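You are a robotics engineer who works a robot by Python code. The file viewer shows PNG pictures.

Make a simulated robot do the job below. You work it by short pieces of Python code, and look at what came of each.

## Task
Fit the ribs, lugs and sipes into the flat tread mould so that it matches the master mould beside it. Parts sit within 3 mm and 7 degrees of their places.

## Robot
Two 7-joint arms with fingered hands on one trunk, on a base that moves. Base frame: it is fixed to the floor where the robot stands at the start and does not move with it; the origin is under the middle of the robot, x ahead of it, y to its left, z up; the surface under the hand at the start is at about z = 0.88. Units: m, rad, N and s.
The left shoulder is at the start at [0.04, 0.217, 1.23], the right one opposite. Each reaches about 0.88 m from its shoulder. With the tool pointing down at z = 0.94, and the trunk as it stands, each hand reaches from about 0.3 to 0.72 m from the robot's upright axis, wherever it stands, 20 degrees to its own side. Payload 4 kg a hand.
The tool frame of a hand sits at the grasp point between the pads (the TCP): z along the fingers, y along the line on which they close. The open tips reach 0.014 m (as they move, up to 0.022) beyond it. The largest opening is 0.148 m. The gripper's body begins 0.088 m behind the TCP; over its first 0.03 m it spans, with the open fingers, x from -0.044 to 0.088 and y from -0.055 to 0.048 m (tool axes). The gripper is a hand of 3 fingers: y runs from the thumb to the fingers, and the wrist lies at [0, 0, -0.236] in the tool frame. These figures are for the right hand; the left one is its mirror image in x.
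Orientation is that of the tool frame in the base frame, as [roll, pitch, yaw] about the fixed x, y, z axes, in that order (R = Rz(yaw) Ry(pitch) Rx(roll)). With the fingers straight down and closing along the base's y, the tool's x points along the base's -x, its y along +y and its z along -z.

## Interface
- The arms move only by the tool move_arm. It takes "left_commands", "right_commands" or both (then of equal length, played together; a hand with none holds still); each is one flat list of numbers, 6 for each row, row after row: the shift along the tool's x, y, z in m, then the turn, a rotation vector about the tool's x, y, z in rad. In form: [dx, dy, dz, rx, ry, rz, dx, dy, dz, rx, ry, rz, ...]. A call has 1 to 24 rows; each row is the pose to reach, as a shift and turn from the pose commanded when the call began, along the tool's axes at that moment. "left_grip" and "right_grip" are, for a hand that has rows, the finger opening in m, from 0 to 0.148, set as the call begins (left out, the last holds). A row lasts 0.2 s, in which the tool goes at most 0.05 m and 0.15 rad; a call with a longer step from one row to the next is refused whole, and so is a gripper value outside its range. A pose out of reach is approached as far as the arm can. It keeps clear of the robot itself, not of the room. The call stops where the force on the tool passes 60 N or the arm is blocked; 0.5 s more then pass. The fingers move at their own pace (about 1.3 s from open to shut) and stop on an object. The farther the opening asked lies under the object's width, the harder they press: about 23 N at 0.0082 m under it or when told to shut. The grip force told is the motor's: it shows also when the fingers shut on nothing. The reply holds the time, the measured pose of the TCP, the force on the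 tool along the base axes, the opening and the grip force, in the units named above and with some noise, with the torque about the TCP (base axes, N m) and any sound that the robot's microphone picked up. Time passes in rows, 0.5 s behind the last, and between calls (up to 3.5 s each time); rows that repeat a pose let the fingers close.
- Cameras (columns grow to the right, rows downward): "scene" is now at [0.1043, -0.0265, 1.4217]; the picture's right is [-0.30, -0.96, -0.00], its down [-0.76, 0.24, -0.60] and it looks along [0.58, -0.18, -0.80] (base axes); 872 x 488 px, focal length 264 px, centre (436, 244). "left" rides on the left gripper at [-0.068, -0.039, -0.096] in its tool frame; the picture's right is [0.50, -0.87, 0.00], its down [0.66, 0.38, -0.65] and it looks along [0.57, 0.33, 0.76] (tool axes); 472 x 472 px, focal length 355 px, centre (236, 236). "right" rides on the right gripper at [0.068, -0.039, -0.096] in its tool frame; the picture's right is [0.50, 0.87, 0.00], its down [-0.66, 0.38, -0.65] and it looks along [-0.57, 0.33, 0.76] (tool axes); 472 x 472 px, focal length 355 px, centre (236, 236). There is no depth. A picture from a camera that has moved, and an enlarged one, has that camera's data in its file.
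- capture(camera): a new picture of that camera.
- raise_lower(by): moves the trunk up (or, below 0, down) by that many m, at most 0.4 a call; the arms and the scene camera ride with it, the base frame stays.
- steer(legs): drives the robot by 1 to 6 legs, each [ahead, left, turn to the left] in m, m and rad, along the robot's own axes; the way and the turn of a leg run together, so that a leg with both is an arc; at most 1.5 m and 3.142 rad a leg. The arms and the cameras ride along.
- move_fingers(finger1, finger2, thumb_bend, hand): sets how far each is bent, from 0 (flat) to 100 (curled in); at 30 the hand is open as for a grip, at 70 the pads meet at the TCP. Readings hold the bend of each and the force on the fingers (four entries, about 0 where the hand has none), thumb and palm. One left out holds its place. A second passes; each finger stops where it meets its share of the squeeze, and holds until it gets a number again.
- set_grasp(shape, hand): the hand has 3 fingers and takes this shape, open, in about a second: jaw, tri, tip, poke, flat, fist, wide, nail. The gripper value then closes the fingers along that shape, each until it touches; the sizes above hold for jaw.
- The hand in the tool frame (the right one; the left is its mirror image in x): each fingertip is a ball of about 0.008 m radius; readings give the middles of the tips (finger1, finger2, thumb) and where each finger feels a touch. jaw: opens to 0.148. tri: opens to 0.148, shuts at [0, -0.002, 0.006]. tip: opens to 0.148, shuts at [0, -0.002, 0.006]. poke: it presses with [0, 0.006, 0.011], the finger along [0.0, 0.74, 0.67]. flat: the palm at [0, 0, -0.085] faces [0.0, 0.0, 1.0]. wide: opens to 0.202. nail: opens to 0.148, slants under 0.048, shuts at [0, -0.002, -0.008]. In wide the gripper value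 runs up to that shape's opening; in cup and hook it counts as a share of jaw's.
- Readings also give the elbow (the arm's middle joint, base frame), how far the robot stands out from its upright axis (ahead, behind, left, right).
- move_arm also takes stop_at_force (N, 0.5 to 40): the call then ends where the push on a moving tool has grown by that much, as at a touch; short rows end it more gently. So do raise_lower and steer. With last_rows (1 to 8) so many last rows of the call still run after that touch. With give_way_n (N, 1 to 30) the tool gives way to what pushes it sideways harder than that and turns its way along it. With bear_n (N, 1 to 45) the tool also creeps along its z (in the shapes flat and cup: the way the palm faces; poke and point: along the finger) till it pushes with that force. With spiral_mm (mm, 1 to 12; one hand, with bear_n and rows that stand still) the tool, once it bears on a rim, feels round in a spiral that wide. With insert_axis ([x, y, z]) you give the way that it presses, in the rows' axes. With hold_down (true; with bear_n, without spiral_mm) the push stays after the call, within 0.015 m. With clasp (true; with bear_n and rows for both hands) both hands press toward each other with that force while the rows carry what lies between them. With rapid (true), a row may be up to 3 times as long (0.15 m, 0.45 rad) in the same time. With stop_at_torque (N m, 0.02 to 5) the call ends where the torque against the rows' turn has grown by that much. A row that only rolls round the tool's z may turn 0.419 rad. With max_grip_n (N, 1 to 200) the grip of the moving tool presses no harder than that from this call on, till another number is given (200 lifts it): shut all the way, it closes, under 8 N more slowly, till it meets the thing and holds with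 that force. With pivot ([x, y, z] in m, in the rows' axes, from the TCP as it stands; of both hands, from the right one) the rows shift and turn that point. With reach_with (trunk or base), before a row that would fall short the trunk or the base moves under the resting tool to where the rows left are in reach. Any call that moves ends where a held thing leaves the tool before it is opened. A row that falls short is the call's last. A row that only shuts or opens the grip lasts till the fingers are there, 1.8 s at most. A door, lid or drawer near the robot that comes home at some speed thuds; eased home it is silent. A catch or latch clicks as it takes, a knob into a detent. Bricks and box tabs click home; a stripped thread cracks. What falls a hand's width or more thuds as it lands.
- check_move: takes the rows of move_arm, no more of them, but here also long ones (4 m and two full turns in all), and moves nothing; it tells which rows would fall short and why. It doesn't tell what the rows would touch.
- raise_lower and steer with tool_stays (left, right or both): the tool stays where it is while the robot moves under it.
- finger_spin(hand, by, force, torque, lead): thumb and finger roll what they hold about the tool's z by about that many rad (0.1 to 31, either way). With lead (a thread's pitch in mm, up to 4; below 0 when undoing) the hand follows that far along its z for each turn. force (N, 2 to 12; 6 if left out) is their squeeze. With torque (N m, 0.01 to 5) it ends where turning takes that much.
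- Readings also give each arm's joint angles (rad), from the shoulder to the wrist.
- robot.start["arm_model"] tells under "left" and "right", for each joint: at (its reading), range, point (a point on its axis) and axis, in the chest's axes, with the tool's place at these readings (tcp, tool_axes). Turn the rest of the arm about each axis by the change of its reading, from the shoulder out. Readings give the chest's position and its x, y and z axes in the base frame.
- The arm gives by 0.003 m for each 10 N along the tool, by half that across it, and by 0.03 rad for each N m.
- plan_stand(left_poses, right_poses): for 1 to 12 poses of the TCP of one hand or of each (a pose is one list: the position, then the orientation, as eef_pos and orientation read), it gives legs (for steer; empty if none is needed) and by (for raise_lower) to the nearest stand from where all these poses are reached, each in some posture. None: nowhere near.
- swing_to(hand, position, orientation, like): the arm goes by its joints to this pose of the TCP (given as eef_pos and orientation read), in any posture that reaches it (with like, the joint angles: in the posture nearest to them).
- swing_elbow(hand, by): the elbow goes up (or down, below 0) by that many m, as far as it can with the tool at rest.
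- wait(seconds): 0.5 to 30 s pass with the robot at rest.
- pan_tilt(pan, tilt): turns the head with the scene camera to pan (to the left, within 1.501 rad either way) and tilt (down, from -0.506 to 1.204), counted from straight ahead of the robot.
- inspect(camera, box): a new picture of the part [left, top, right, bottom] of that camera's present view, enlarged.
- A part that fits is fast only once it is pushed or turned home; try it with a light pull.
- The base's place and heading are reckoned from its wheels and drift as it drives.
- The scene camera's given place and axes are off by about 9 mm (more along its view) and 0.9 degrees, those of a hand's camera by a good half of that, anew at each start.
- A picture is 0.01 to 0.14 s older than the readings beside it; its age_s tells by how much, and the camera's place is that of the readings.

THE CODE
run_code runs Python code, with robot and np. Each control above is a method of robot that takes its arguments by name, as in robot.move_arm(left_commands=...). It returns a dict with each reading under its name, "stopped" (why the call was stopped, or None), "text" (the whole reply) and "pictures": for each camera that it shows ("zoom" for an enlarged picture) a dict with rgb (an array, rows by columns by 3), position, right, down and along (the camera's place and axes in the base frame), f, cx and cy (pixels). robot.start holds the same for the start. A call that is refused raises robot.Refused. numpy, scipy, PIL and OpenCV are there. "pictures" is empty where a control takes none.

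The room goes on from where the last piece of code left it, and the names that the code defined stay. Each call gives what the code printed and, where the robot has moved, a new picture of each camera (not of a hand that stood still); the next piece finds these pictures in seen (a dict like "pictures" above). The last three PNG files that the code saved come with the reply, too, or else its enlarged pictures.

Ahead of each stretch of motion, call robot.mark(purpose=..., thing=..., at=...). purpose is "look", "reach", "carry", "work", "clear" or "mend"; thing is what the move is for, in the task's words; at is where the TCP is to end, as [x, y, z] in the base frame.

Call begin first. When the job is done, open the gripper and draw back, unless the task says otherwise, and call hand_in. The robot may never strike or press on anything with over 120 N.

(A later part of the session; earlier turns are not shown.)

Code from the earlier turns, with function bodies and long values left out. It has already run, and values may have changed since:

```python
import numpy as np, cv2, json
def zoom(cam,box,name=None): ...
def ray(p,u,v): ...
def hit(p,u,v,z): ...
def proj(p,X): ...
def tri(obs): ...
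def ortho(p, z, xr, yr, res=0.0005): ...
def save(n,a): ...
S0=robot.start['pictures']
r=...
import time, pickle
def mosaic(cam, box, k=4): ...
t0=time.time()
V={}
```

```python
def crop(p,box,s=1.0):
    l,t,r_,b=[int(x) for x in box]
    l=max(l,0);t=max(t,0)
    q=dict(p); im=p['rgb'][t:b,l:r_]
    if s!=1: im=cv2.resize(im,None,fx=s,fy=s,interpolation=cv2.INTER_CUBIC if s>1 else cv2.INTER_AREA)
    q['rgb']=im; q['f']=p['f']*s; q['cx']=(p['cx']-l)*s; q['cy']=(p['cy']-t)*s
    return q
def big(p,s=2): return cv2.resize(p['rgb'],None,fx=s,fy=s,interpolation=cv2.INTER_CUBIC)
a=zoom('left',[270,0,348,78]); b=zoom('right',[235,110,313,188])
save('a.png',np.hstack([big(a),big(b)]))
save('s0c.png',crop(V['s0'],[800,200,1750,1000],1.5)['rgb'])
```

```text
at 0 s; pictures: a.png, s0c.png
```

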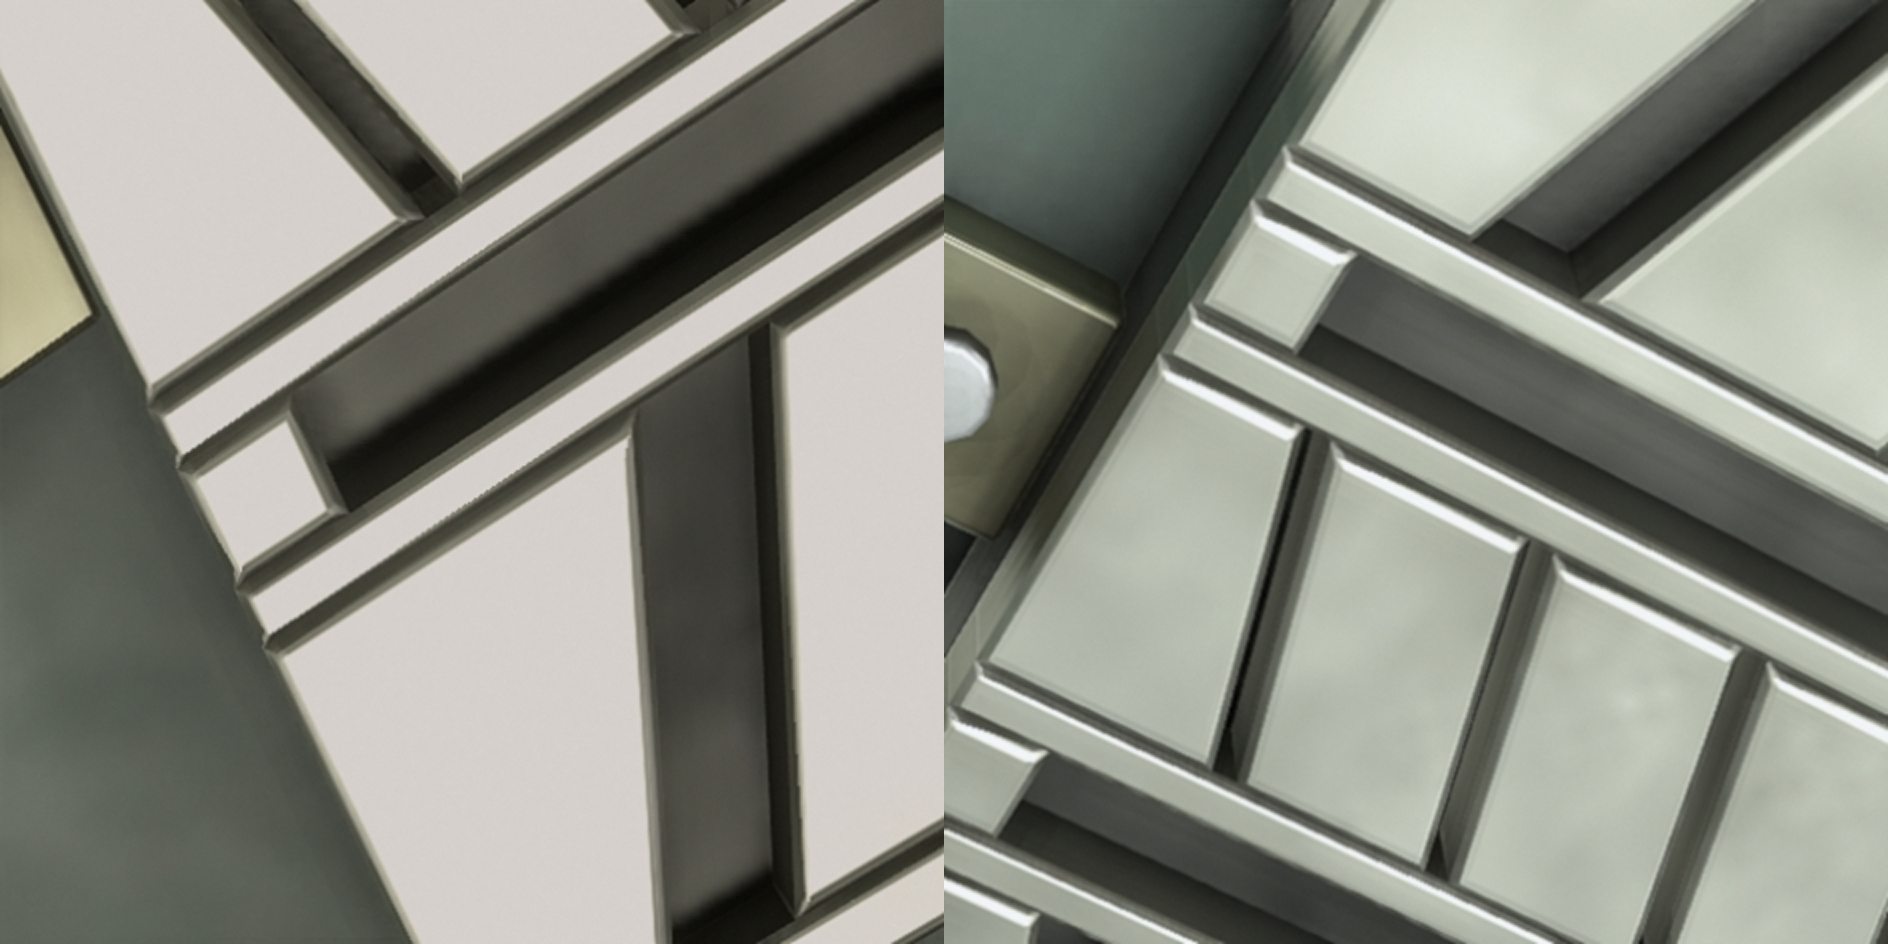

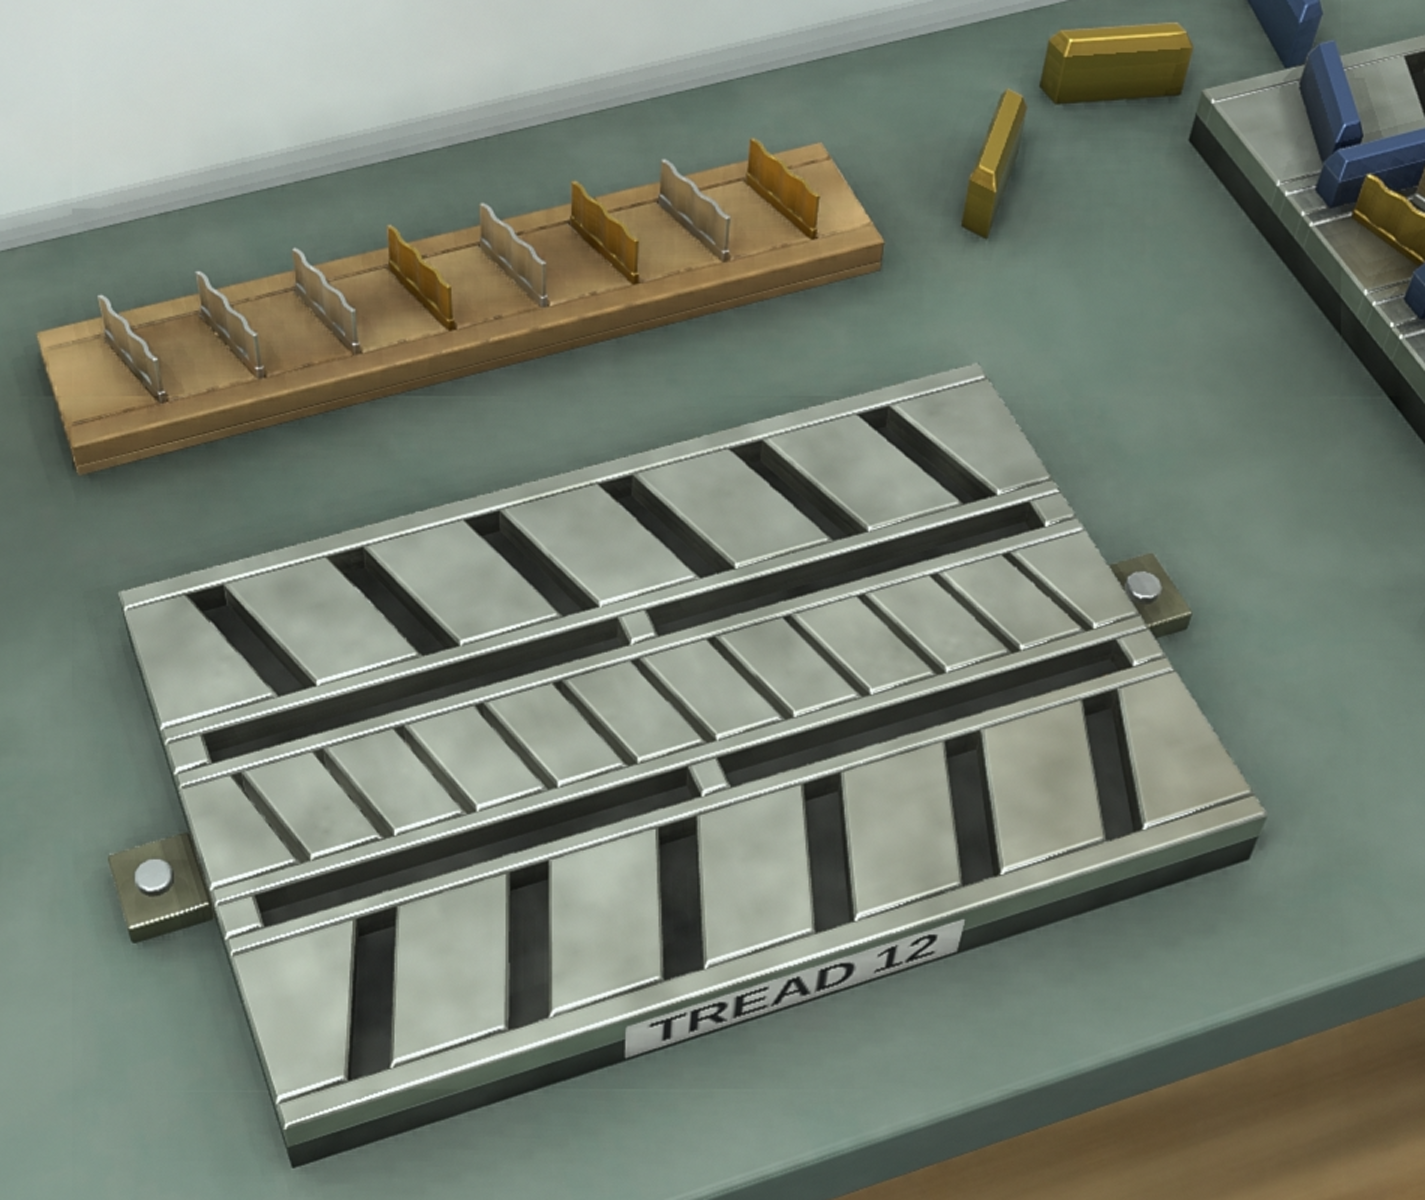

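```python
s=S0['scene']
for n,(u,v,z) in dict(wallfloor=(655,232,0),wallfloor2=(706,217,0),legR=(533,339,0),tabNL=(196,391,.88),tabNR=(653,238,.88),tabFL=(223,235,.88),tabFR=(567,152,.88)).items():
    print(n,hit(s,u,v,z))
a=zoom('scene',[480,200,760,380]); b=zoom('scene',[130,280,430,488])
save('a.png',np.vstack([a['rgb'],b['rgb']]))
save('b.png',crop(V['s0'],[1550,30,2400,700],2)['rgb'])
```

```text
wallfloor [ 0.7814 -1.84    0.    ]
wallfloor2 [ 0.7863 -2.3073  0.    ]
legR [ 0.3769 -0.6496  0.    ]
tabNL [0.306  0.3663 0.88  ]
tabNR [ 0.3474 -0.6967  0.88  ]
tabFL [0.6918 0.3816 0.88  ]
tabFR [ 0.7471 -0.7051  0.88  ]
at 0 s; pictures: a.png, b.png
```

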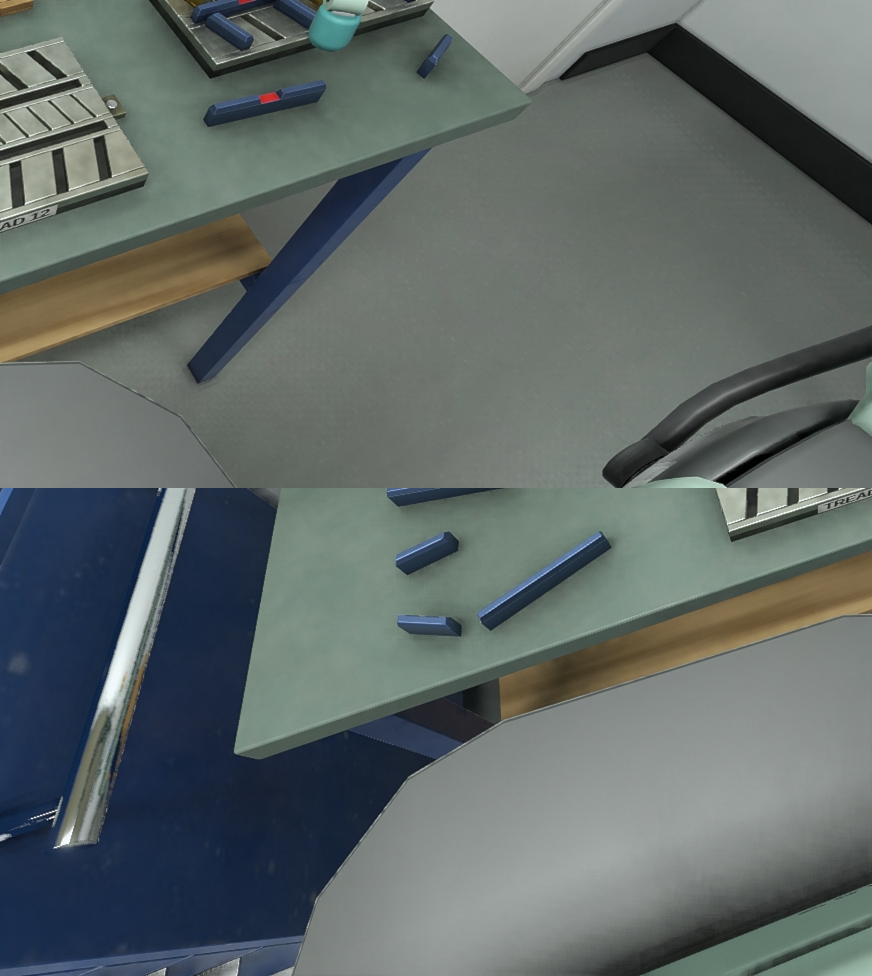

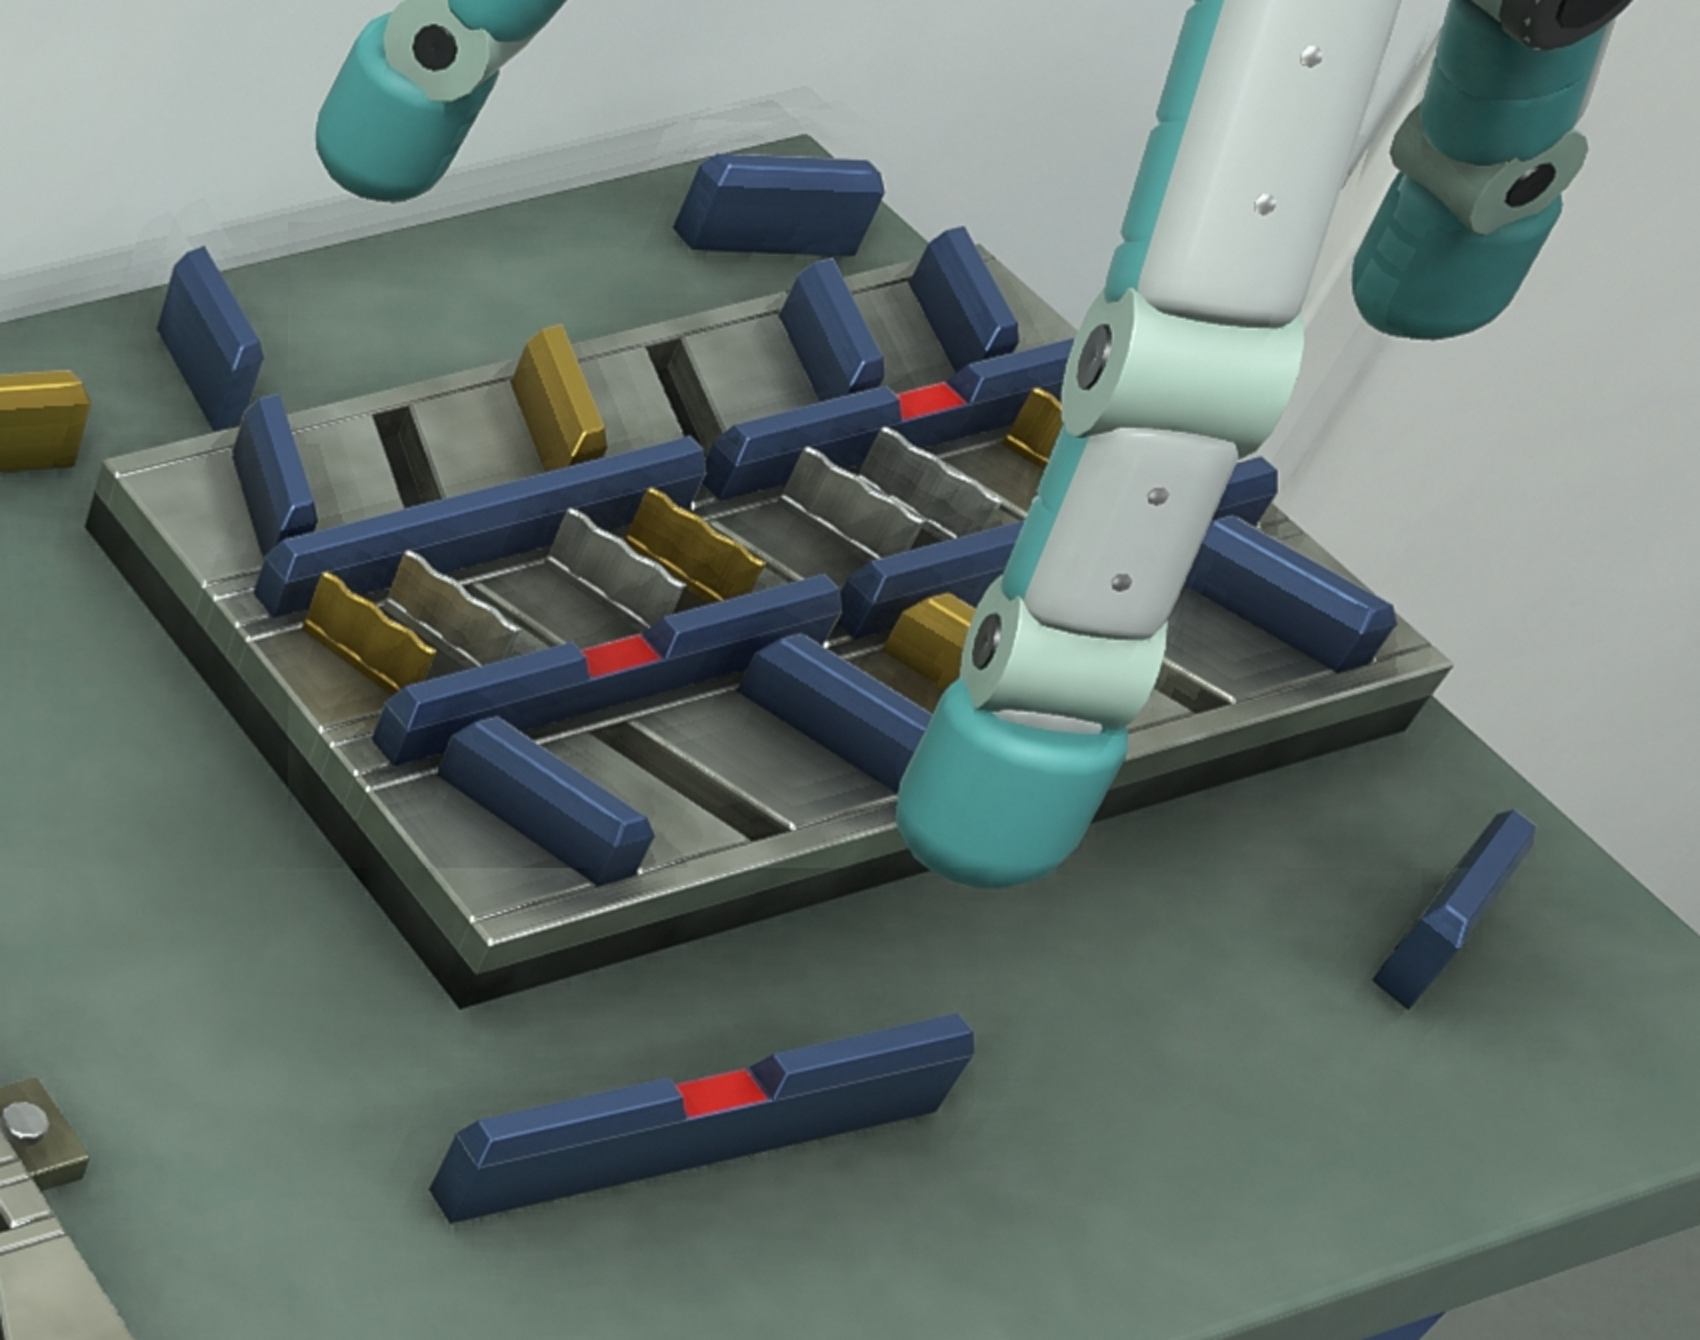

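```python
save('a.png',crop(V['s0'],[60,540,860,1260],2)['rgb'])
def ortho_m(p,pose,half,res,z=None):
    # pose=(x,y,z,yaw); image up=+mx, right=-my
    xs=np.arange(half[0]-res/2,-half[0],-res); ys=np.arange(half[1]-res/2,-half[1],-res)
    A,B=np.meshgrid(xs,ys,indexing='ij'); c,s_=np.cos(pose[3]),np.sin(pose[3])
    X=np.stack([pose[0]+c*A-s_*B,pose[1]+s_*A+c*B,np.full_like(A,pose[2])],-1)
    uv=proj(p,X).astype(np.float32)
    return cv2.remap(p['rgb'],uv[...,0]-0.5,uv[...,1]-0.5,cv2.INTER_CUBIC)
save('b.png',ortho_m(V['r0'],(0.456,-0.167,0.897,0.038),(0.1,0.16),0.0002))
```

```text
at 0 s; pictures: a.png, b.png
```

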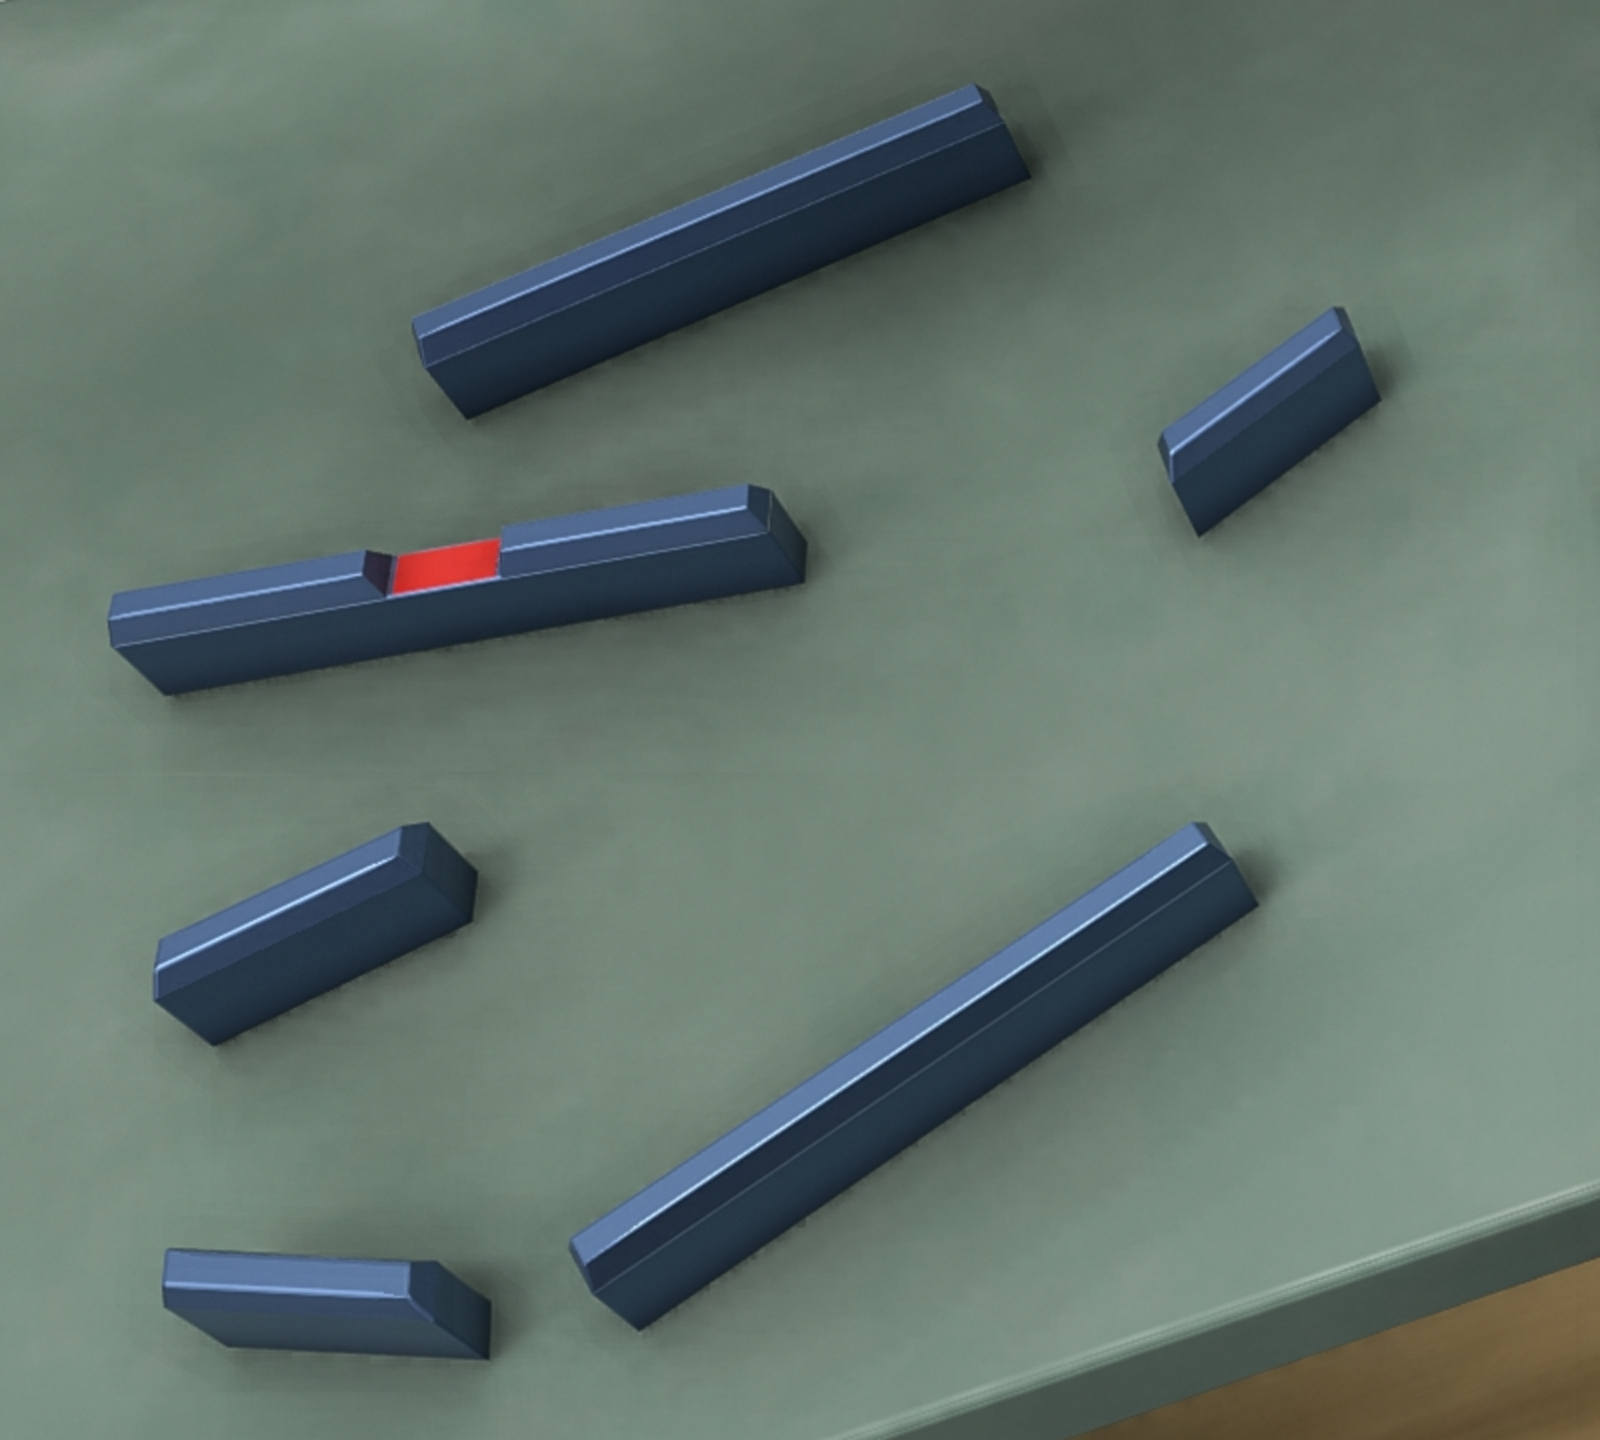

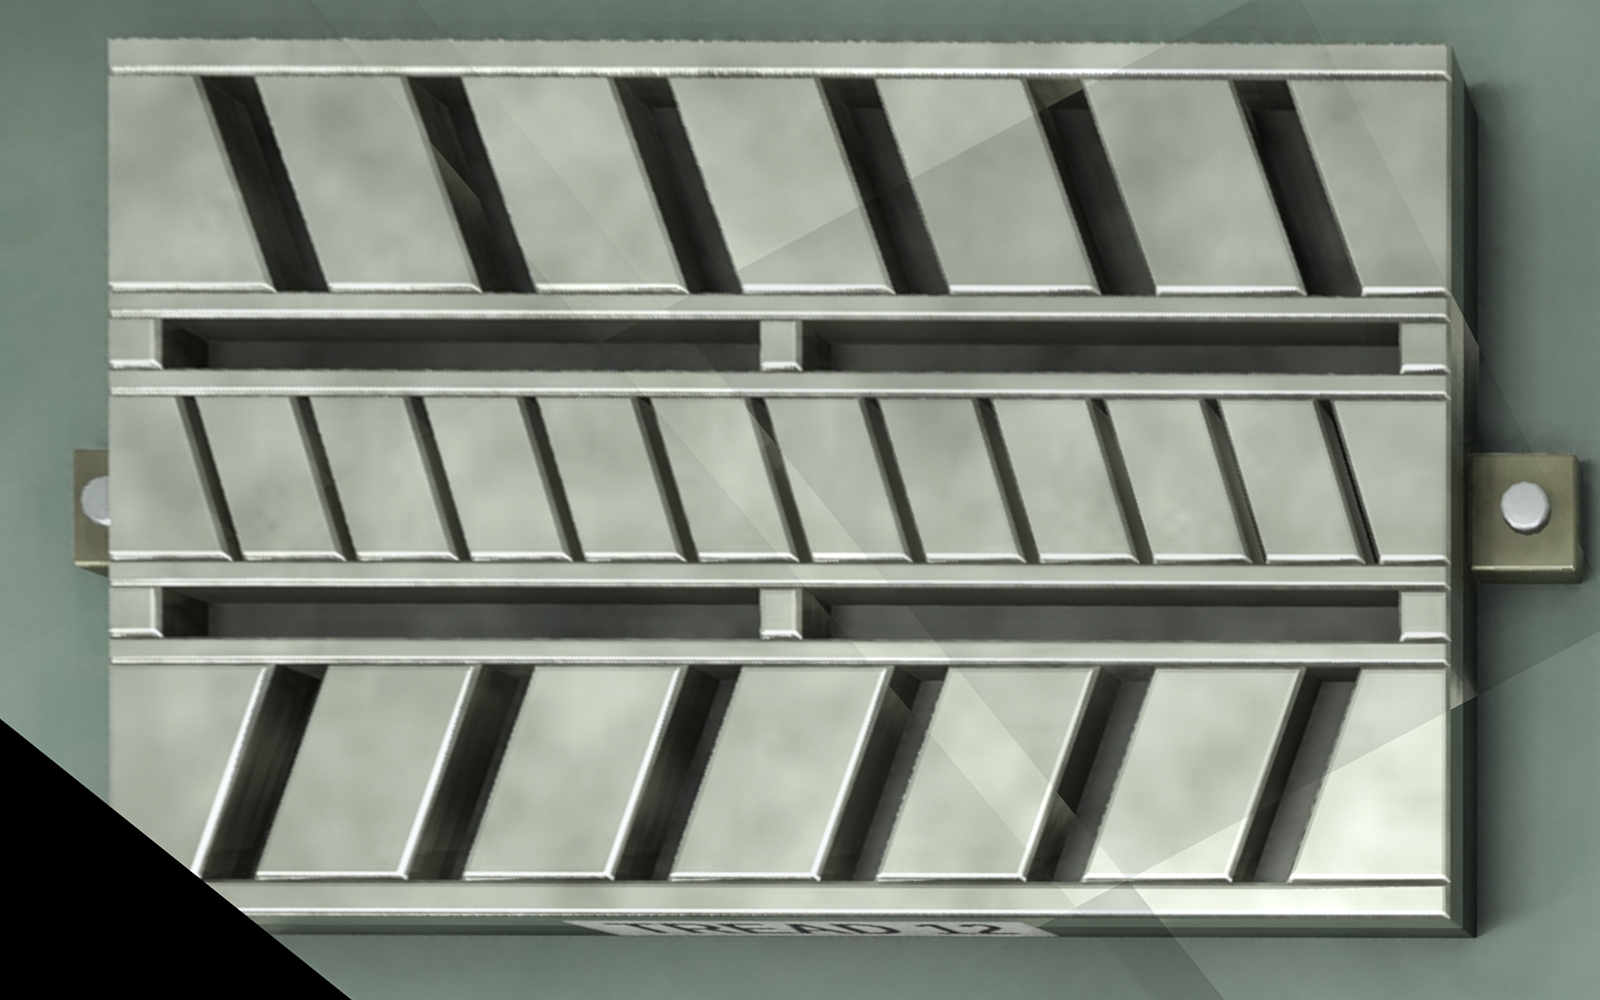

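```python
src = r'''
import numpy as np, cv2
from scipy.spatial.transform import Rotation as Rot
from scipy.optimize import least_squares
from scipy.ndimage import map_coordinates
def Rz(a):
    c,s=np.cos(a),np.sin(a); return np.array([[c,-s,0],[s,c,0],[0,0,1.]])
def rv(v): return Rot.from_rotvec(v).as_matrix()
def rpy(o): return Rot.from_euler('xyz',o).as_matrix()
def camR(p):
    R=np.stack([p['right'],p['down'],p['along']],1); U,_,Vt=np.linalg.svd(R); return U@Vt
def prism(L,w,k,h1,h2,d,de=None,u0=0):
    if de is None: de=d
    def ring(L,w,z): return [[u0+L/2+k*w/2,w/2,z],[u0-L/2+k*w/2,w/2,z],[u0-L/2-k*w/2,-w/2,z],[u0+L/2-k*w/2,-w/2,z]]
    return np.array(ring(L,w,0)+ring(L,w,h1)+ring(L-2*de,w-2*d,h2))
PF=[[3,2,1,0]]+[[i,(i+1)%4,4+(i+1)%4,4+i] for i in range(4)]+[[4+i,4+(i+1)%4,8+(i+1)%4,8+i] for i in range(4)]+[[8,9,10,11]]
PE={}
for fi,f in enumerate(PF):
    for a,b in zip(f,f[1:]+f[:1]): PE.setdefault((min(a,b),max(a,b)),[]).append(fi)
PEK=list(PE.keys()); PEA=np.array(PEK)
def part_verts(kind,G):
    if kind in('rib','red'): return prism(G['rL'],G['rw'],0,G['h1'],G['h2'],G['d'],G['rde'])
    if kind=='lug+': return prism(G['lL'],G['lw'],G['lk'],G['h1'],G['h2'],G['ld'],G['lde'])
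    if kind=='lug-': return prism(G['lL'],G['lw'],-G['lk'],G['h1'],G['h2'],G['ld'],G['lde'])
def part_edges(kind,G):
    v=part_verts(kind,G); return v[PEA]
def part_vis(kind,G,c):
    # c camera position in the part's frame; 0 hidden, 1 silhouette, 2 crease
    v=part_verts(kind,G); fv=[]
    for f in PF:
        n=np.cross(v[f[1]]-v[f[0]],v[f[2]]-v[f[1]]); fv.append(n@(c-v[f[0]])>0)
    return np.array([int(fv[PE[e][0]])+int(fv[PE[e][1]]) for e in PEK])
def slots(G):
    # name -> (cx,cy,yaw,L,w,k) in the mould's frame
    S={}
    for sx,n in((1,'F'),(-1,'N')):
        for j,sy in enumerate((1,-1)): S['rib'+n+'LR'[j]]=(sx*G['rx'],sy*G['ry'],np.pi/2,G['sRL'],G['sRw'],0.)
        a=np.arctan(G['lk'])*sx
        for j in range(6): S['lug%s%d'%(n,j+1)]=(sx*G['lx'],(2.5-j)*G['lp']+G['ly'+n],a,G['sLL'],G['sLw'],G['lk']*sx)
    for j in range(11): S['sipe%d'%(j+1)]=(0,(5-j)*G['sp']+G['sy'],np.arctan(G['sk']),G['sSL'],G['sSw'],G['sk'])
    return S
def mould_edges(G):
    E=[];c=G['c'];
    for n,(cx,cy,a,L,w,k) in slots(G).items():
        R=Rz(a)
        for (dl,z) in((0,-G['cz']),(c,0)):
            LL=L+2*dl*np.sqrt(1+k*k); ww=w+2*dl
            q=np.array([[LL/2+k*ww/2,ww/2,z],[-LL/2+k*ww/2,ww/2,z],[-LL/2-k*ww/2,-ww/2,z],[LL/2-k*ww/2,-ww/2,z]])@R.T+[cx,cy,0]
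            for i in range(4): E.append([q[i],q[(i+1)%4]])
    return np.array(E)
def mould_names(G): return [n for n in slots(G) for i in range(8)]
def mould_vis(G,c):
    E=mould_edges(G); t=E[:,1]-E[:,0]; t/=np.linalg.norm(t,axis=1)[:,None]
    inw=np.cross([0,0,1.],t); n=inw*G['cz']+np.array([0,0,G['c']]); n/=np.linalg.norm(n,axis=1)[:,None]
    d=c-E.mean(1); d/=np.linalg.norm(d,axis=1)[:,None]
    low=(np.arange(len(E))%8)<4
    return np.where(low&((n*d).sum(1)<0.1),0,1)
def pj(R,t,p,X):
    Y=(X-t)@R; return np.stack([p['cx']+p['f']*Y[...,0]/Y[...,2],p['cy']+p['f']*Y[...,1]/Y[...,2]],-1)
def prep(p,sig=1.0):
    key='_g%.1f'%sig
    if key not in p or p[key].shape[:2]!=p['rgb'].shape[:2]:
        p[key]=cv2.GaussianBlur(np.log(p['rgb'].astype(np.float32)+20),(0,0),sig)
    return p[key]
def profiles(p,uv,n,rng,sig=1.0,along=3):
    g=prep(p,sig); s=np.arange(-rng-1,rng+1.01,0.5); t=np.stack([-n[:,1],n[:,0]],1); acc=0
    for a in np.linspace(-along,along,5):
        P=(uv[:,None,:]+s[None,:,None]*n[:,None,:]+a*t[:,None,:]-0.5).astype(np.float32)
        acc=acc+cv2.remap(g,P[...,0],P[...,1],cv2.INTER_LINEAR,borderMode=cv2.BORDER_REPLICATE)/5
    return s,acc
'''
open('lib.py','w').write(src); exec(src)
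G=dict(rL=.118,rw=.0098,h1=.016,h2=.022,d=.002,rde=.002,lL=.044,lw=.0098,lk=.34,ld=.002,lde=.002,
       rx=.0268,ry=.064,sRL=.1196,sRw=.0108,lx=.0589,lp=.0414,lyF=0.,lyN=0.,sLL=.0458,sLw=.0105,sp=.0228,sy=0.,sk=.28,sSL=.0342,sSw=.003,c=.0009,cz=.001)
ca=crop(V['s0'],[60,540,860,1260],2); cb=crop(V['s0'],[1550,30,2400,700],2); cc=crop(V['s0'],[800,200,1750,1000],1.5)
def top2(p,a,b,z=0.902):
    A=hit(p,*a,z);B=hit(p,*b,z);m=(A+B)/2; return [m[0],m[1],np.arctan2(B[1]-A[1],B[0]-A[0])],np.linalg.norm(A-B)
init={}
for n,(p,a,b) in dict(ribA=(ca,(418,328),(978,92)),redL=(ca,(112,607),(747,497)),ribB=(ca,(578,1250),(1200,833)),
    lugA=(ca,(1168,442),(1337,318)),lugB=(ca,(160,955),(400,840)),lugC=(ca,(167,1268),(410,1278)),
    redR=(cb,(482,1127),(963,1025)),lugD=(cb,(1450,908),(1525,817)),lugE=(cb,(246,347),(198,250)),lugF=(cb,(725,158),(868,165)),
    yelA=(cc,(987,168),(1014,94)),yelB=(cc,(1064,36),(1177,28))).items():
    init[n],L=top2(p,a,b); print(n,np.round(init[n],3),round(np.degrees(init[n][2])),round(L,4))
```

```text
ribA [ 0.563  0.158 -1.317] -75 0.1138
redL [ 0.494  0.208 -1.66 ] -95 0.1141
ribB [ 0.371  0.129 -1.168] -67 0.1143
lugA [ 0.488  0.056 -1.062] -61 0.0401
lugB [ 0.429  0.231 -1.307] -75 0.0403
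lugC [ 0.359  0.226 -1.911] -109 0.0402
redR [ 0.417 -0.449 -1.622] -93 0.113
lugD [ 0.42  -0.647 -1.101] -63 0.0397
lugE [ 0.685 -0.472 -0.175] -10 0.0408
lugF [ 0.692 -0.649 -1.954] -112 0.0382
yelA [ 0.637 -0.341 -0.641] -37 0.0385
yelB [ 0.671 -0.4   -1.763] -101 0.0393
at 0 s; pictures: none, as the robot has not moved
```

```python
src2 = r'''
class Fit:
    def __init__(s): s.v={}; s.pr={}; s.views={}; s.M=[]; s.kind={}
    def add(s,n,val,sig,mean=None):
        val=np.atleast_1d(np.array(val,float)); s.v[n]=val.copy(); s.pr[n]=(val.copy() if mean is None else np.atleast_1d(np.array(mean,float)),np.broadcast_to(np.array(sig,float),val.shape).copy())
    def G(s,v=None):
        v=v or s.v; return {k[2:]:x[0] for k,x in v.items() if k.startswith('G.')}
    def add_view(s,name,p,pid=None,epoch=None):
        pid=pid or name; p['pid']=pid; p['epoch']=epoch; p['R0']=camR(p); s.views[name]=p
        if 'n.'+pid not in s.v: s.add('n.'+pid,np.zeros(6),[.0005]*3+[.0015]*3)
    def cam(s,p,v=None):
        v=v or s.v; c=v['cam.'+p['cam']]; R=p['R0']; t=np.array(p['position'])+R@c[:3]; R=R@rv(c[3:])
        n=v.get('n.'+p['pid'])
        if n is not None:
            piv=np.array(p['position'])+(0.126*p['R0'][:,2] if p['cam']!='scene' else 0)
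            Q=rv(n[3:]); t=piv+Q@(t-piv)+n[:3]; R=Q@R
        if p.get('epoch'):
            e=v['ep.'+p['epoch']]; Q=rv(e[3:]); t=Q@t+e[:3]; R=Q@R
        return R,t
    def calib(s,p):
        R,t=s.cam(p); q=dict(p); q.update(position=t,right=R[:,0],down=R[:,1],along=R[:,2]); return q
    def pose(s,o,v=None):
        v=v or s.v; x=v['o.'+o]
        if len(x)==3: return Rz(x[2]),np.array([x[0],x[1],v['G.zt'][0]])
        return Rz(x[3])@rv([x[4],x[5],0]),x[:3]
    def edges(s,o,G):
        k=s.kind[o]; return EDGES[k](G) if k in EDGES else part_edges(k,G)
    def vis(s,o,G,c):
        k=s.kind[o]; return VIS[k](G,c) if k in VIS else part_vis(k,G,c)
    def match(s,vn,o,rng,step=14,sil=False,mask=None,skip=None,w=1.0):
        p=s.views[vn]; G=s.G(); R,t=s.cam(p); Ro,to=s.pose(o); E=s.edges(o,G); k=s.kind[o]
        vis=s.vis(o,G,Ro.T@(t-to)); EW=E@Ro.T+to; ei=[];al=[]
        if ((EW-t)@R[:,2]).max()<0.02: return 0
        uvE=pj(R,t,p,EW); front=(((EW-t)@R[:,2])>0.02).all(1)
        for i in range(len(E)):
            if vis[i]==0 or (sil and vis[i]!=1) or not front[i] or (skip is not None and skip(i)): continue
            L=np.linalg.norm(uvE[i,1]-uvE[i,0])
            if L<10: continue
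            m=int(np.clip(L/step,2,14)); mg=min(0.3,max(0.06,6/L))
            for a in np.linspace(mg,1-mg,m): ei.append(i);al.append(a)
        s.M=[m for m in s.M if not(m['v']==vn and m['o']==o)]
        if not ei: return 0
        ei=np.array(ei);al=np.array(al); X=EW[ei,0]*(1-al[:,None])+EW[ei,1]*al[:,None]; uv=pj(R,t,p,X)
        d=uvE[ei,1]-uvE[ei,0]; d/=np.linalg.norm(d,axis=1)[:,None]; n=np.stack([-d[:,1],d[:,0]],1)
        H,W=p['rgb'].shape[:2]; ok=(uv[:,0]>rng+4)&(uv[:,0]<W-rng-4)&(uv[:,1]>rng+4)&(uv[:,1]<H-rng-4)
        if k=='red':
            Xo=(X-to)@Ro; ok&=~((np.abs(Xo[:,0])<0.0135)&(Xo[:,2]>G['h1']-1e-4))
        if mask is not None:
            iu=np.clip(uv[:,0].astype(int),0,W-1);iv=np.clip(uv[:,1].astype(int),0,H-1); ok&=~mask[iv,iu]
        ei,al,uv,n=ei[ok],al[ok],uv[ok],n[ok]
        if len(ei)==0: return 0
        ss,pr=profiles(p,uv,n,rng); gr=(pr[:,2:]-pr[:,:-2]); sm=ss[1:-1]
        g=np.linalg.norm(gr,axis=2)/np.sqrt(3)
        if k in PARTK:
            issil=vis[ei]==1
            ch=np.sqrt((gr[...,2]-gr[...,1])**2+(gr[...,0]-gr[...,1])**2)
            g=np.where(issil[:,None],0.4*g+1.2*ch,g)
        pk=(g[:,1:-1]>=g[:,:-2])&(g[:,1:-1]>g[:,2:])
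        sc=np.where(pk,g[:,1:-1],0)**0.7*np.exp(-0.5*(sm[1:-1]/(rng*0.7))**2)
        j=sc.argmax(1)+1; r=np.arange(len(j)); a,b,c=g[r,j-1],g[r,j],g[r,j+1]
        off=sm[j]+0.5*np.clip(0.5*(a-c)/(a-2*b+c-1e-9),-1,1)
        ok=(b>0.035)&(sc.max(1)>0)
        wt=np.clip(b/0.1,0.4,1)*w*(np.where(vis[ei]==1,1,0.5))
        s.M.append(dict(v=vn,o=o,ei=ei[ok],al=al[ok],q=(uv+off[:,None]*n)[ok],n=n[ok],w=wt[ok]))
        return int(ok.sum())
    def res_one(s,m,v,G,cache):
        if ('c',m['v']) not in cache: cache[('c',m['v'])]=s.cam(s.views[m['v']],v)
        if ('e',m['o']) not in cache:
            Ro,to=s.pose(m['o'],v); k=s.kind[m['o']]
            if ('k',k) not in cache: cache[('k',k)]=s.edges(m['o'],G)
            cache[('e',m['o'])]=cache[('k',k)]@Ro.T+to
        R,t=cache[('c',m['v'])]; EW=cache[('e',m['o'])]; p=s.views[m['v']]
        a=pj(R,t,p,EW[m['ei'],0]); b=pj(R,t,p,EW[m['ei'],1]); d=b-a; d/=np.linalg.norm(d,axis=1)[:,None]
        return (m['q'][:,0]-a[:,0])*-d[:,1]+(m['q'][:,1]-a[:,1])*d[:,0]
    def solve(s,free,M=None,sig=1.0,iters=4,infl=2.0):
        M=[m for m in (s.M if M is None else M) if len(m['ei'])]; idx=[(n,i) for n in free for i in range(len(s.v[n])) if s.pr[n][1][i]>0]
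        def dep(n,m):
            p=s.views[m['v']]
            if n.startswith('G.'): return True
            return n in('cam.'+p['cam'],'n.'+p['pid'],'ep.'+str(p.get('epoch')),'o.'+m['o'])
        offs=np.cumsum([0]+[len(m['ei']) for m in M]); W0=np.concatenate([m['w'] for m in M])
        for it in range(iters):
            G=s.G();cache={}; r0=np.concatenate([s.res_one(m,s.v,G,cache) for m in M]); J=np.zeros((len(r0),len(idx)))
            for j,(n,i) in enumerate(idx):
                v=dict(s.v); v[n]=s.v[n].copy(); v[n][i]+=1e-6; Gj=s.G(v) if n.startswith('G.') else G
                cj={} if n.startswith('G.') else {k:x for k,x in cache.items() if k[0]=='k'}
                for mi,m in enumerate(M):
                    if dep(n,m): J[offs[mi]:offs[mi+1],j]=(s.res_one(m,v,Gj,cj)-r0[offs[mi]:offs[mi+1]])/1e-6
            pm=np.array([s.pr[n][0][i]-s.v[n][i] for n,i in idx]); ps=np.array([s.pr[n][1][i] for n,i in idx]); dx=np.zeros(len(idx))
            for k in range(6):
                r=r0+J@dx; w=W0**2/(sig*infl)**2/(1+(r/(1.5*sig))**2)
                A=(J*w[:,None]).T@J+np.diag(1/ps**2); dx=np.linalg.solve(A,-(J.T@(w*r0))+pm/ps**2)
            for j,(n,i) in enumerate(idx): s.v[n][i]+=dx[j]
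        s.sd={}; C=np.linalg.inv(A); s.C=C; s.idx=idx
        for j,(n,i) in enumerate(idx): s.sd.setdefault(n,np.zeros(len(s.v[n])))[i]=np.sqrt(C[j,j])
        r=r0+J@dx; return np.median(np.abs(r))
    def stat(s,vn,o):
        for m in s.M:
            if m['v']==vn and m['o']==o and len(m['ei']):
                r=s.res_one(m,s.v,s.G(),{}); return len(r),round(float(np.median(np.abs(r))),2),round(float(np.mean(np.minimum(np.abs(r),3))),2)
    def draw(s,vn,objs,box=None,sc=1.0,pts=False,col=(255,0,255)):
        p=s.views[vn] if isinstance(vn,str) else vn; H,W=p['rgb'].shape[:2]; box=box or [0,0,W,H]; q=crop(p,box,sc); im=np.ascontiguousarray(q['rgb']).copy(); R,t=s.cam(p); G=s.G()
        for o in objs:
            Ro,to=s.pose(o); E=s.edges(o,G); vis=s.vis(o,G,Ro.T@(t-to)); EW=E@Ro.T+to; uv=pj(R,t,q,EW)-0.5; fr=(((EW-t)@R[:,2])>0.02).all(1)
            for e,vv,f in zip(uv,vis,fr):
                if vv and f and np.abs(e).max()<2e4: cv2.line(im,tuple((e[0]*16).astype(int)),tuple((e[1]*16).astype(int)),col,1,cv2.LINE_AA,4)
            if pts:
                for m in s.M:
                    if m['v']==vn and m['o']==o:
                        for x in m['q']: cv2.circle(im,tuple((((x-np.maximum(box[:2],0))*sc-0.5)*16).astype(int)),20,(0,255,0),-1,cv2.LINE_AA,4)
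        return im
    def bbox(s,vn,o,mg=30):
        p=s.views[vn]; R,t=s.cam(p); Ro,to=s.pose(o); uv=pj(R,t,p,s.edges(o,s.G()).reshape(-1,3)@Ro.T+to); H,W=p['rgb'].shape[:2]
        return [int(max(0,uv[:,0].min()-mg)),int(max(0,uv[:,1].min()-mg)),int(min(W,uv[:,0].max()+mg)),int(min(H,uv[:,1].max()+mg))]
EDGES={'mould':mould_edges}; VIS={'mould':mould_vis}; PARTK=('rib','red','lug+','lug-')
def tile(ims,W=1800):
    rows=[];cur=[];w=0
    for im in ims:
        if cur and w+im.shape[1]>W: rows.append(cur);cur=[];w=0
        cur.append(im);w+=im.shape[1]+4
    rows.append(cur); H=sum(max(i.shape[0] for i in r)+4 for r in rows); Wm=max(sum(i.shape[1]+4 for i in r) for r in rows)
    out=np.zeros((H,Wm,3),np.uint8);y=0
    for r in rows:
        x=0
        for i in r: out[y:y+i.shape[0],x:x+i.shape[1]]=i;x+=i.shape[1]+4
        y+=max(i.shape[0] for i in r)+4
    return out
'''
open('lib2.py','w').write(src2); exec(src2)
F=Fit()
for k,x in G.items(): F.add('G.'+k,x,0.03 if k in('lk','sk') else (0.0004 if k in('c','cz') else 0.002))
F.add('G.zt',0.88,0.005)
F.add('cam.scene',np.zeros(6),[.005,.005,.008,.01,.01,.01]);F.add('cam.left',np.zeros(6),[.003,.003,.005,.006,.006,.006]);F.add('cam.right',np.zeros(6),[.003,.003,.005,.006,.006,.006])
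for n in('s0','r0','l0'): F.add_view(n,V[n])
F.add('o.mould',[0.456,-0.167,0.897,0.038,0,0],[.02,.02,.01,.05,0,0]);F.kind['mould']='mould'
for n,x in init.items():
    F.add('o.'+n,x,[.02,.02,.1]); F.kind[n]='red' if n.startswith('red') else 'rib' if n.startswith('rib') else 'lug+'
# coarse alignment from clicked points
pts=[('s0',(800+122/1.5,200+592/1.5),(.0875,.134)),('s0',(800+976/1.5,200+364/1.5),(.0875,-.134)),('s0',(800+1265/1.5,200+815/1.5),(-.0875,-.134)),('s0',(800+283/1.5,200+1130/1.5),(-.0875,.134)),
     ('r0',(1168,297),(-.0875,-.134)),('r0',(840,845),(.0875,-.134)),('r0',(1523,1129),(.0875,.134)),('l0',(1252,386),(-.0875,.134))]
tie=[('ribB',0,'l0',(637,768)),('ribB',1,'l0',(833,499)),('lugA',0,'l0',(652,201)),('lugA',1,'l0',(723,36)),('lugB',0,'l0',(304,688)),('lugB',1,'l0',(371,604)),('lugC',0,'l0',(449,813)),('lugC',1,'l0',(567,798)),('redL',1,'l0',(384,326)),('ribA',0,'l0',(25,236)),
     ('redR',0,'r0',(713,278)),('lugE',0,'r0',(137,886)),('lugE',1,'r0',(95,973)),('yelB',0,'r0',(420,1020)),('yelB',1,'r0',(297,958)),('yelA',0,'r0',(631,972)),('yelA',1,'r0',(523,1010))]
clicks=dict(ribA=(ca,(418,328),(978,92)),redL=(ca,(112,607),(747,497)),ribB=(ca,(578,1250),(1200,833)),lugA=(ca,(1168,442),(1337,318)),lugB=(ca,(160,955),(400,840)),lugC=(ca,(167,1268),(410,1278)),
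    redR=(cb,(482,1127),(963,1025)),lugD=(cb,(1450,908),(1525,817)),lugE=(cb,(246,347),(198,250)),lugF=(cb,(725,158),(868,165)),yelA=(cc,(987,168),(1014,94)),yelB=(cc,(1064,36),(1177,28)))
for n,(p,a,b) in clicks.items():
    for e,x in enumerate((a,b)): tie.append((n,e,'s0',tuple(proj(V['s0'],hit(p,*x,0.9)))))
free=['cam.scene','cam.left','cam.right','o.mould','G.zt','G.rL','G.lL']+['o.'+n for n in init]
idx=[(n,i) for n in free for i in range(len(F.v[n])) if F.pr[n][1][i]>0]
def fr(x):
    for (n,i),y in zip(idx,x): F.v[n][i]=y
    g=F.G();r=[]
    for vn,uv,m in pts:
        R,t=F.cam(V[vn]);Ro,to=F.pose('mould'); r+=list((pj(R,t,V[vn],Ro@np.array([*m,0])+to)-uv)/2)
    for o,e,vn,uv in tie:
        R,t=F.cam(V[vn]);Ro,to=F.pose(o);L=(g['rL'] if o[0]=='r' else g['lL'])-0.004; r+=list((pj(R,t,V[vn],Ro@np.array([(e-.5)*L,0,.022])+to)-uv)/2)
    return np.array(r+[(F.v[n][i]-F.pr[n][0][i])/F.pr[n][1][i] for n,i in idx])
sol=least_squares(fr,[F.v[n][i] for n,i in idx],x_scale=[F.pr[n][1][i] for n,i in idx],loss='soft_l1'); r=fr(sol.x)
print(np.round(r[:2*len(pts)+2*len(tie)],1))
for n in free: print(n,F.v[n])
```

```text
[-1.6  0.3  0.1 -0.5  0.2  0.1  0.2 -0.1  0.  -0.  -0.1 -0.3 -0.1  0.1 -0.  -0.1 -0.5  1.1  0.3 -0.3 -0.1  0.4  0.2 -0.4 -0.1  0.   0.1 -0.2  0.2  0.2 -0.3
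 -0.5 -0.1  0.2  0.1  0.  -0.2 -0.3 -0.1  2.6  0.  -1.5 -0.8 -0.3  1.4  0.6 -0.1  0.3  0.2 -0.2 -0.1 -0.3 -0.   0.   0.2  0.1 -0.  -0.1  0.4 -0.2 -0.2  0.
 -0.3 -0.1  0.1  0.  -0.1  0.2  0.1  0.1  0.  -0.2  0.   0.5 -0.6  0.  -0.1  0.1 -0.1  0.1  0.  -0.1  0.7 -0.1 -0.6  0.5 -0.8  0.2  0.8 -0.2  0.1  0.4  0.1
 -0.6  0.   0.3  0.7 -0.3]
cam.scene [-0.0013  0.0027  0.0003  0.0047  0.0027  0.0023]
cam.left [-0.0029  0.0045 -0.0082 -0.0099 -0.0108 -0.0019]
cam.right [-0.0021 -0.0026 -0.0007  0.0044  0.0003 -0.0043]
o.mould [ 0.457  -0.1665  0.8941  0.0395  0.      0.    ]
G.zt [0.8772]
G.rL [0.1183]
G.lL [0.0445]
o.ribA [ 0.5672  0.1577 -1.3205]
o.redL [ 0.4976  0.2084 -1.6608]
o.ribB [ 0.3732  0.129  -1.1682]
o.lugA [ 0.4907  0.0556 -1.0723]
o.lugB [ 0.4313  0.2319 -1.3082]
o.lugC [ 0.3608  0.2269 -1.9263]
o.redR [ 0.4183 -0.4521 -1.626 ]
o.lugD [ 0.4211 -0.6514 -1.1034]
o.lugE [ 0.6887 -0.4765 -0.1393]
o.lugF [ 0.696  -0.6564 -1.9376]
o.yelA [ 0.6406 -0.3444 -0.6342]
o.yelB [ 0.675  -0.4044 -1.7441]
at 0 s; pictures: none, as the robot has not moved
```

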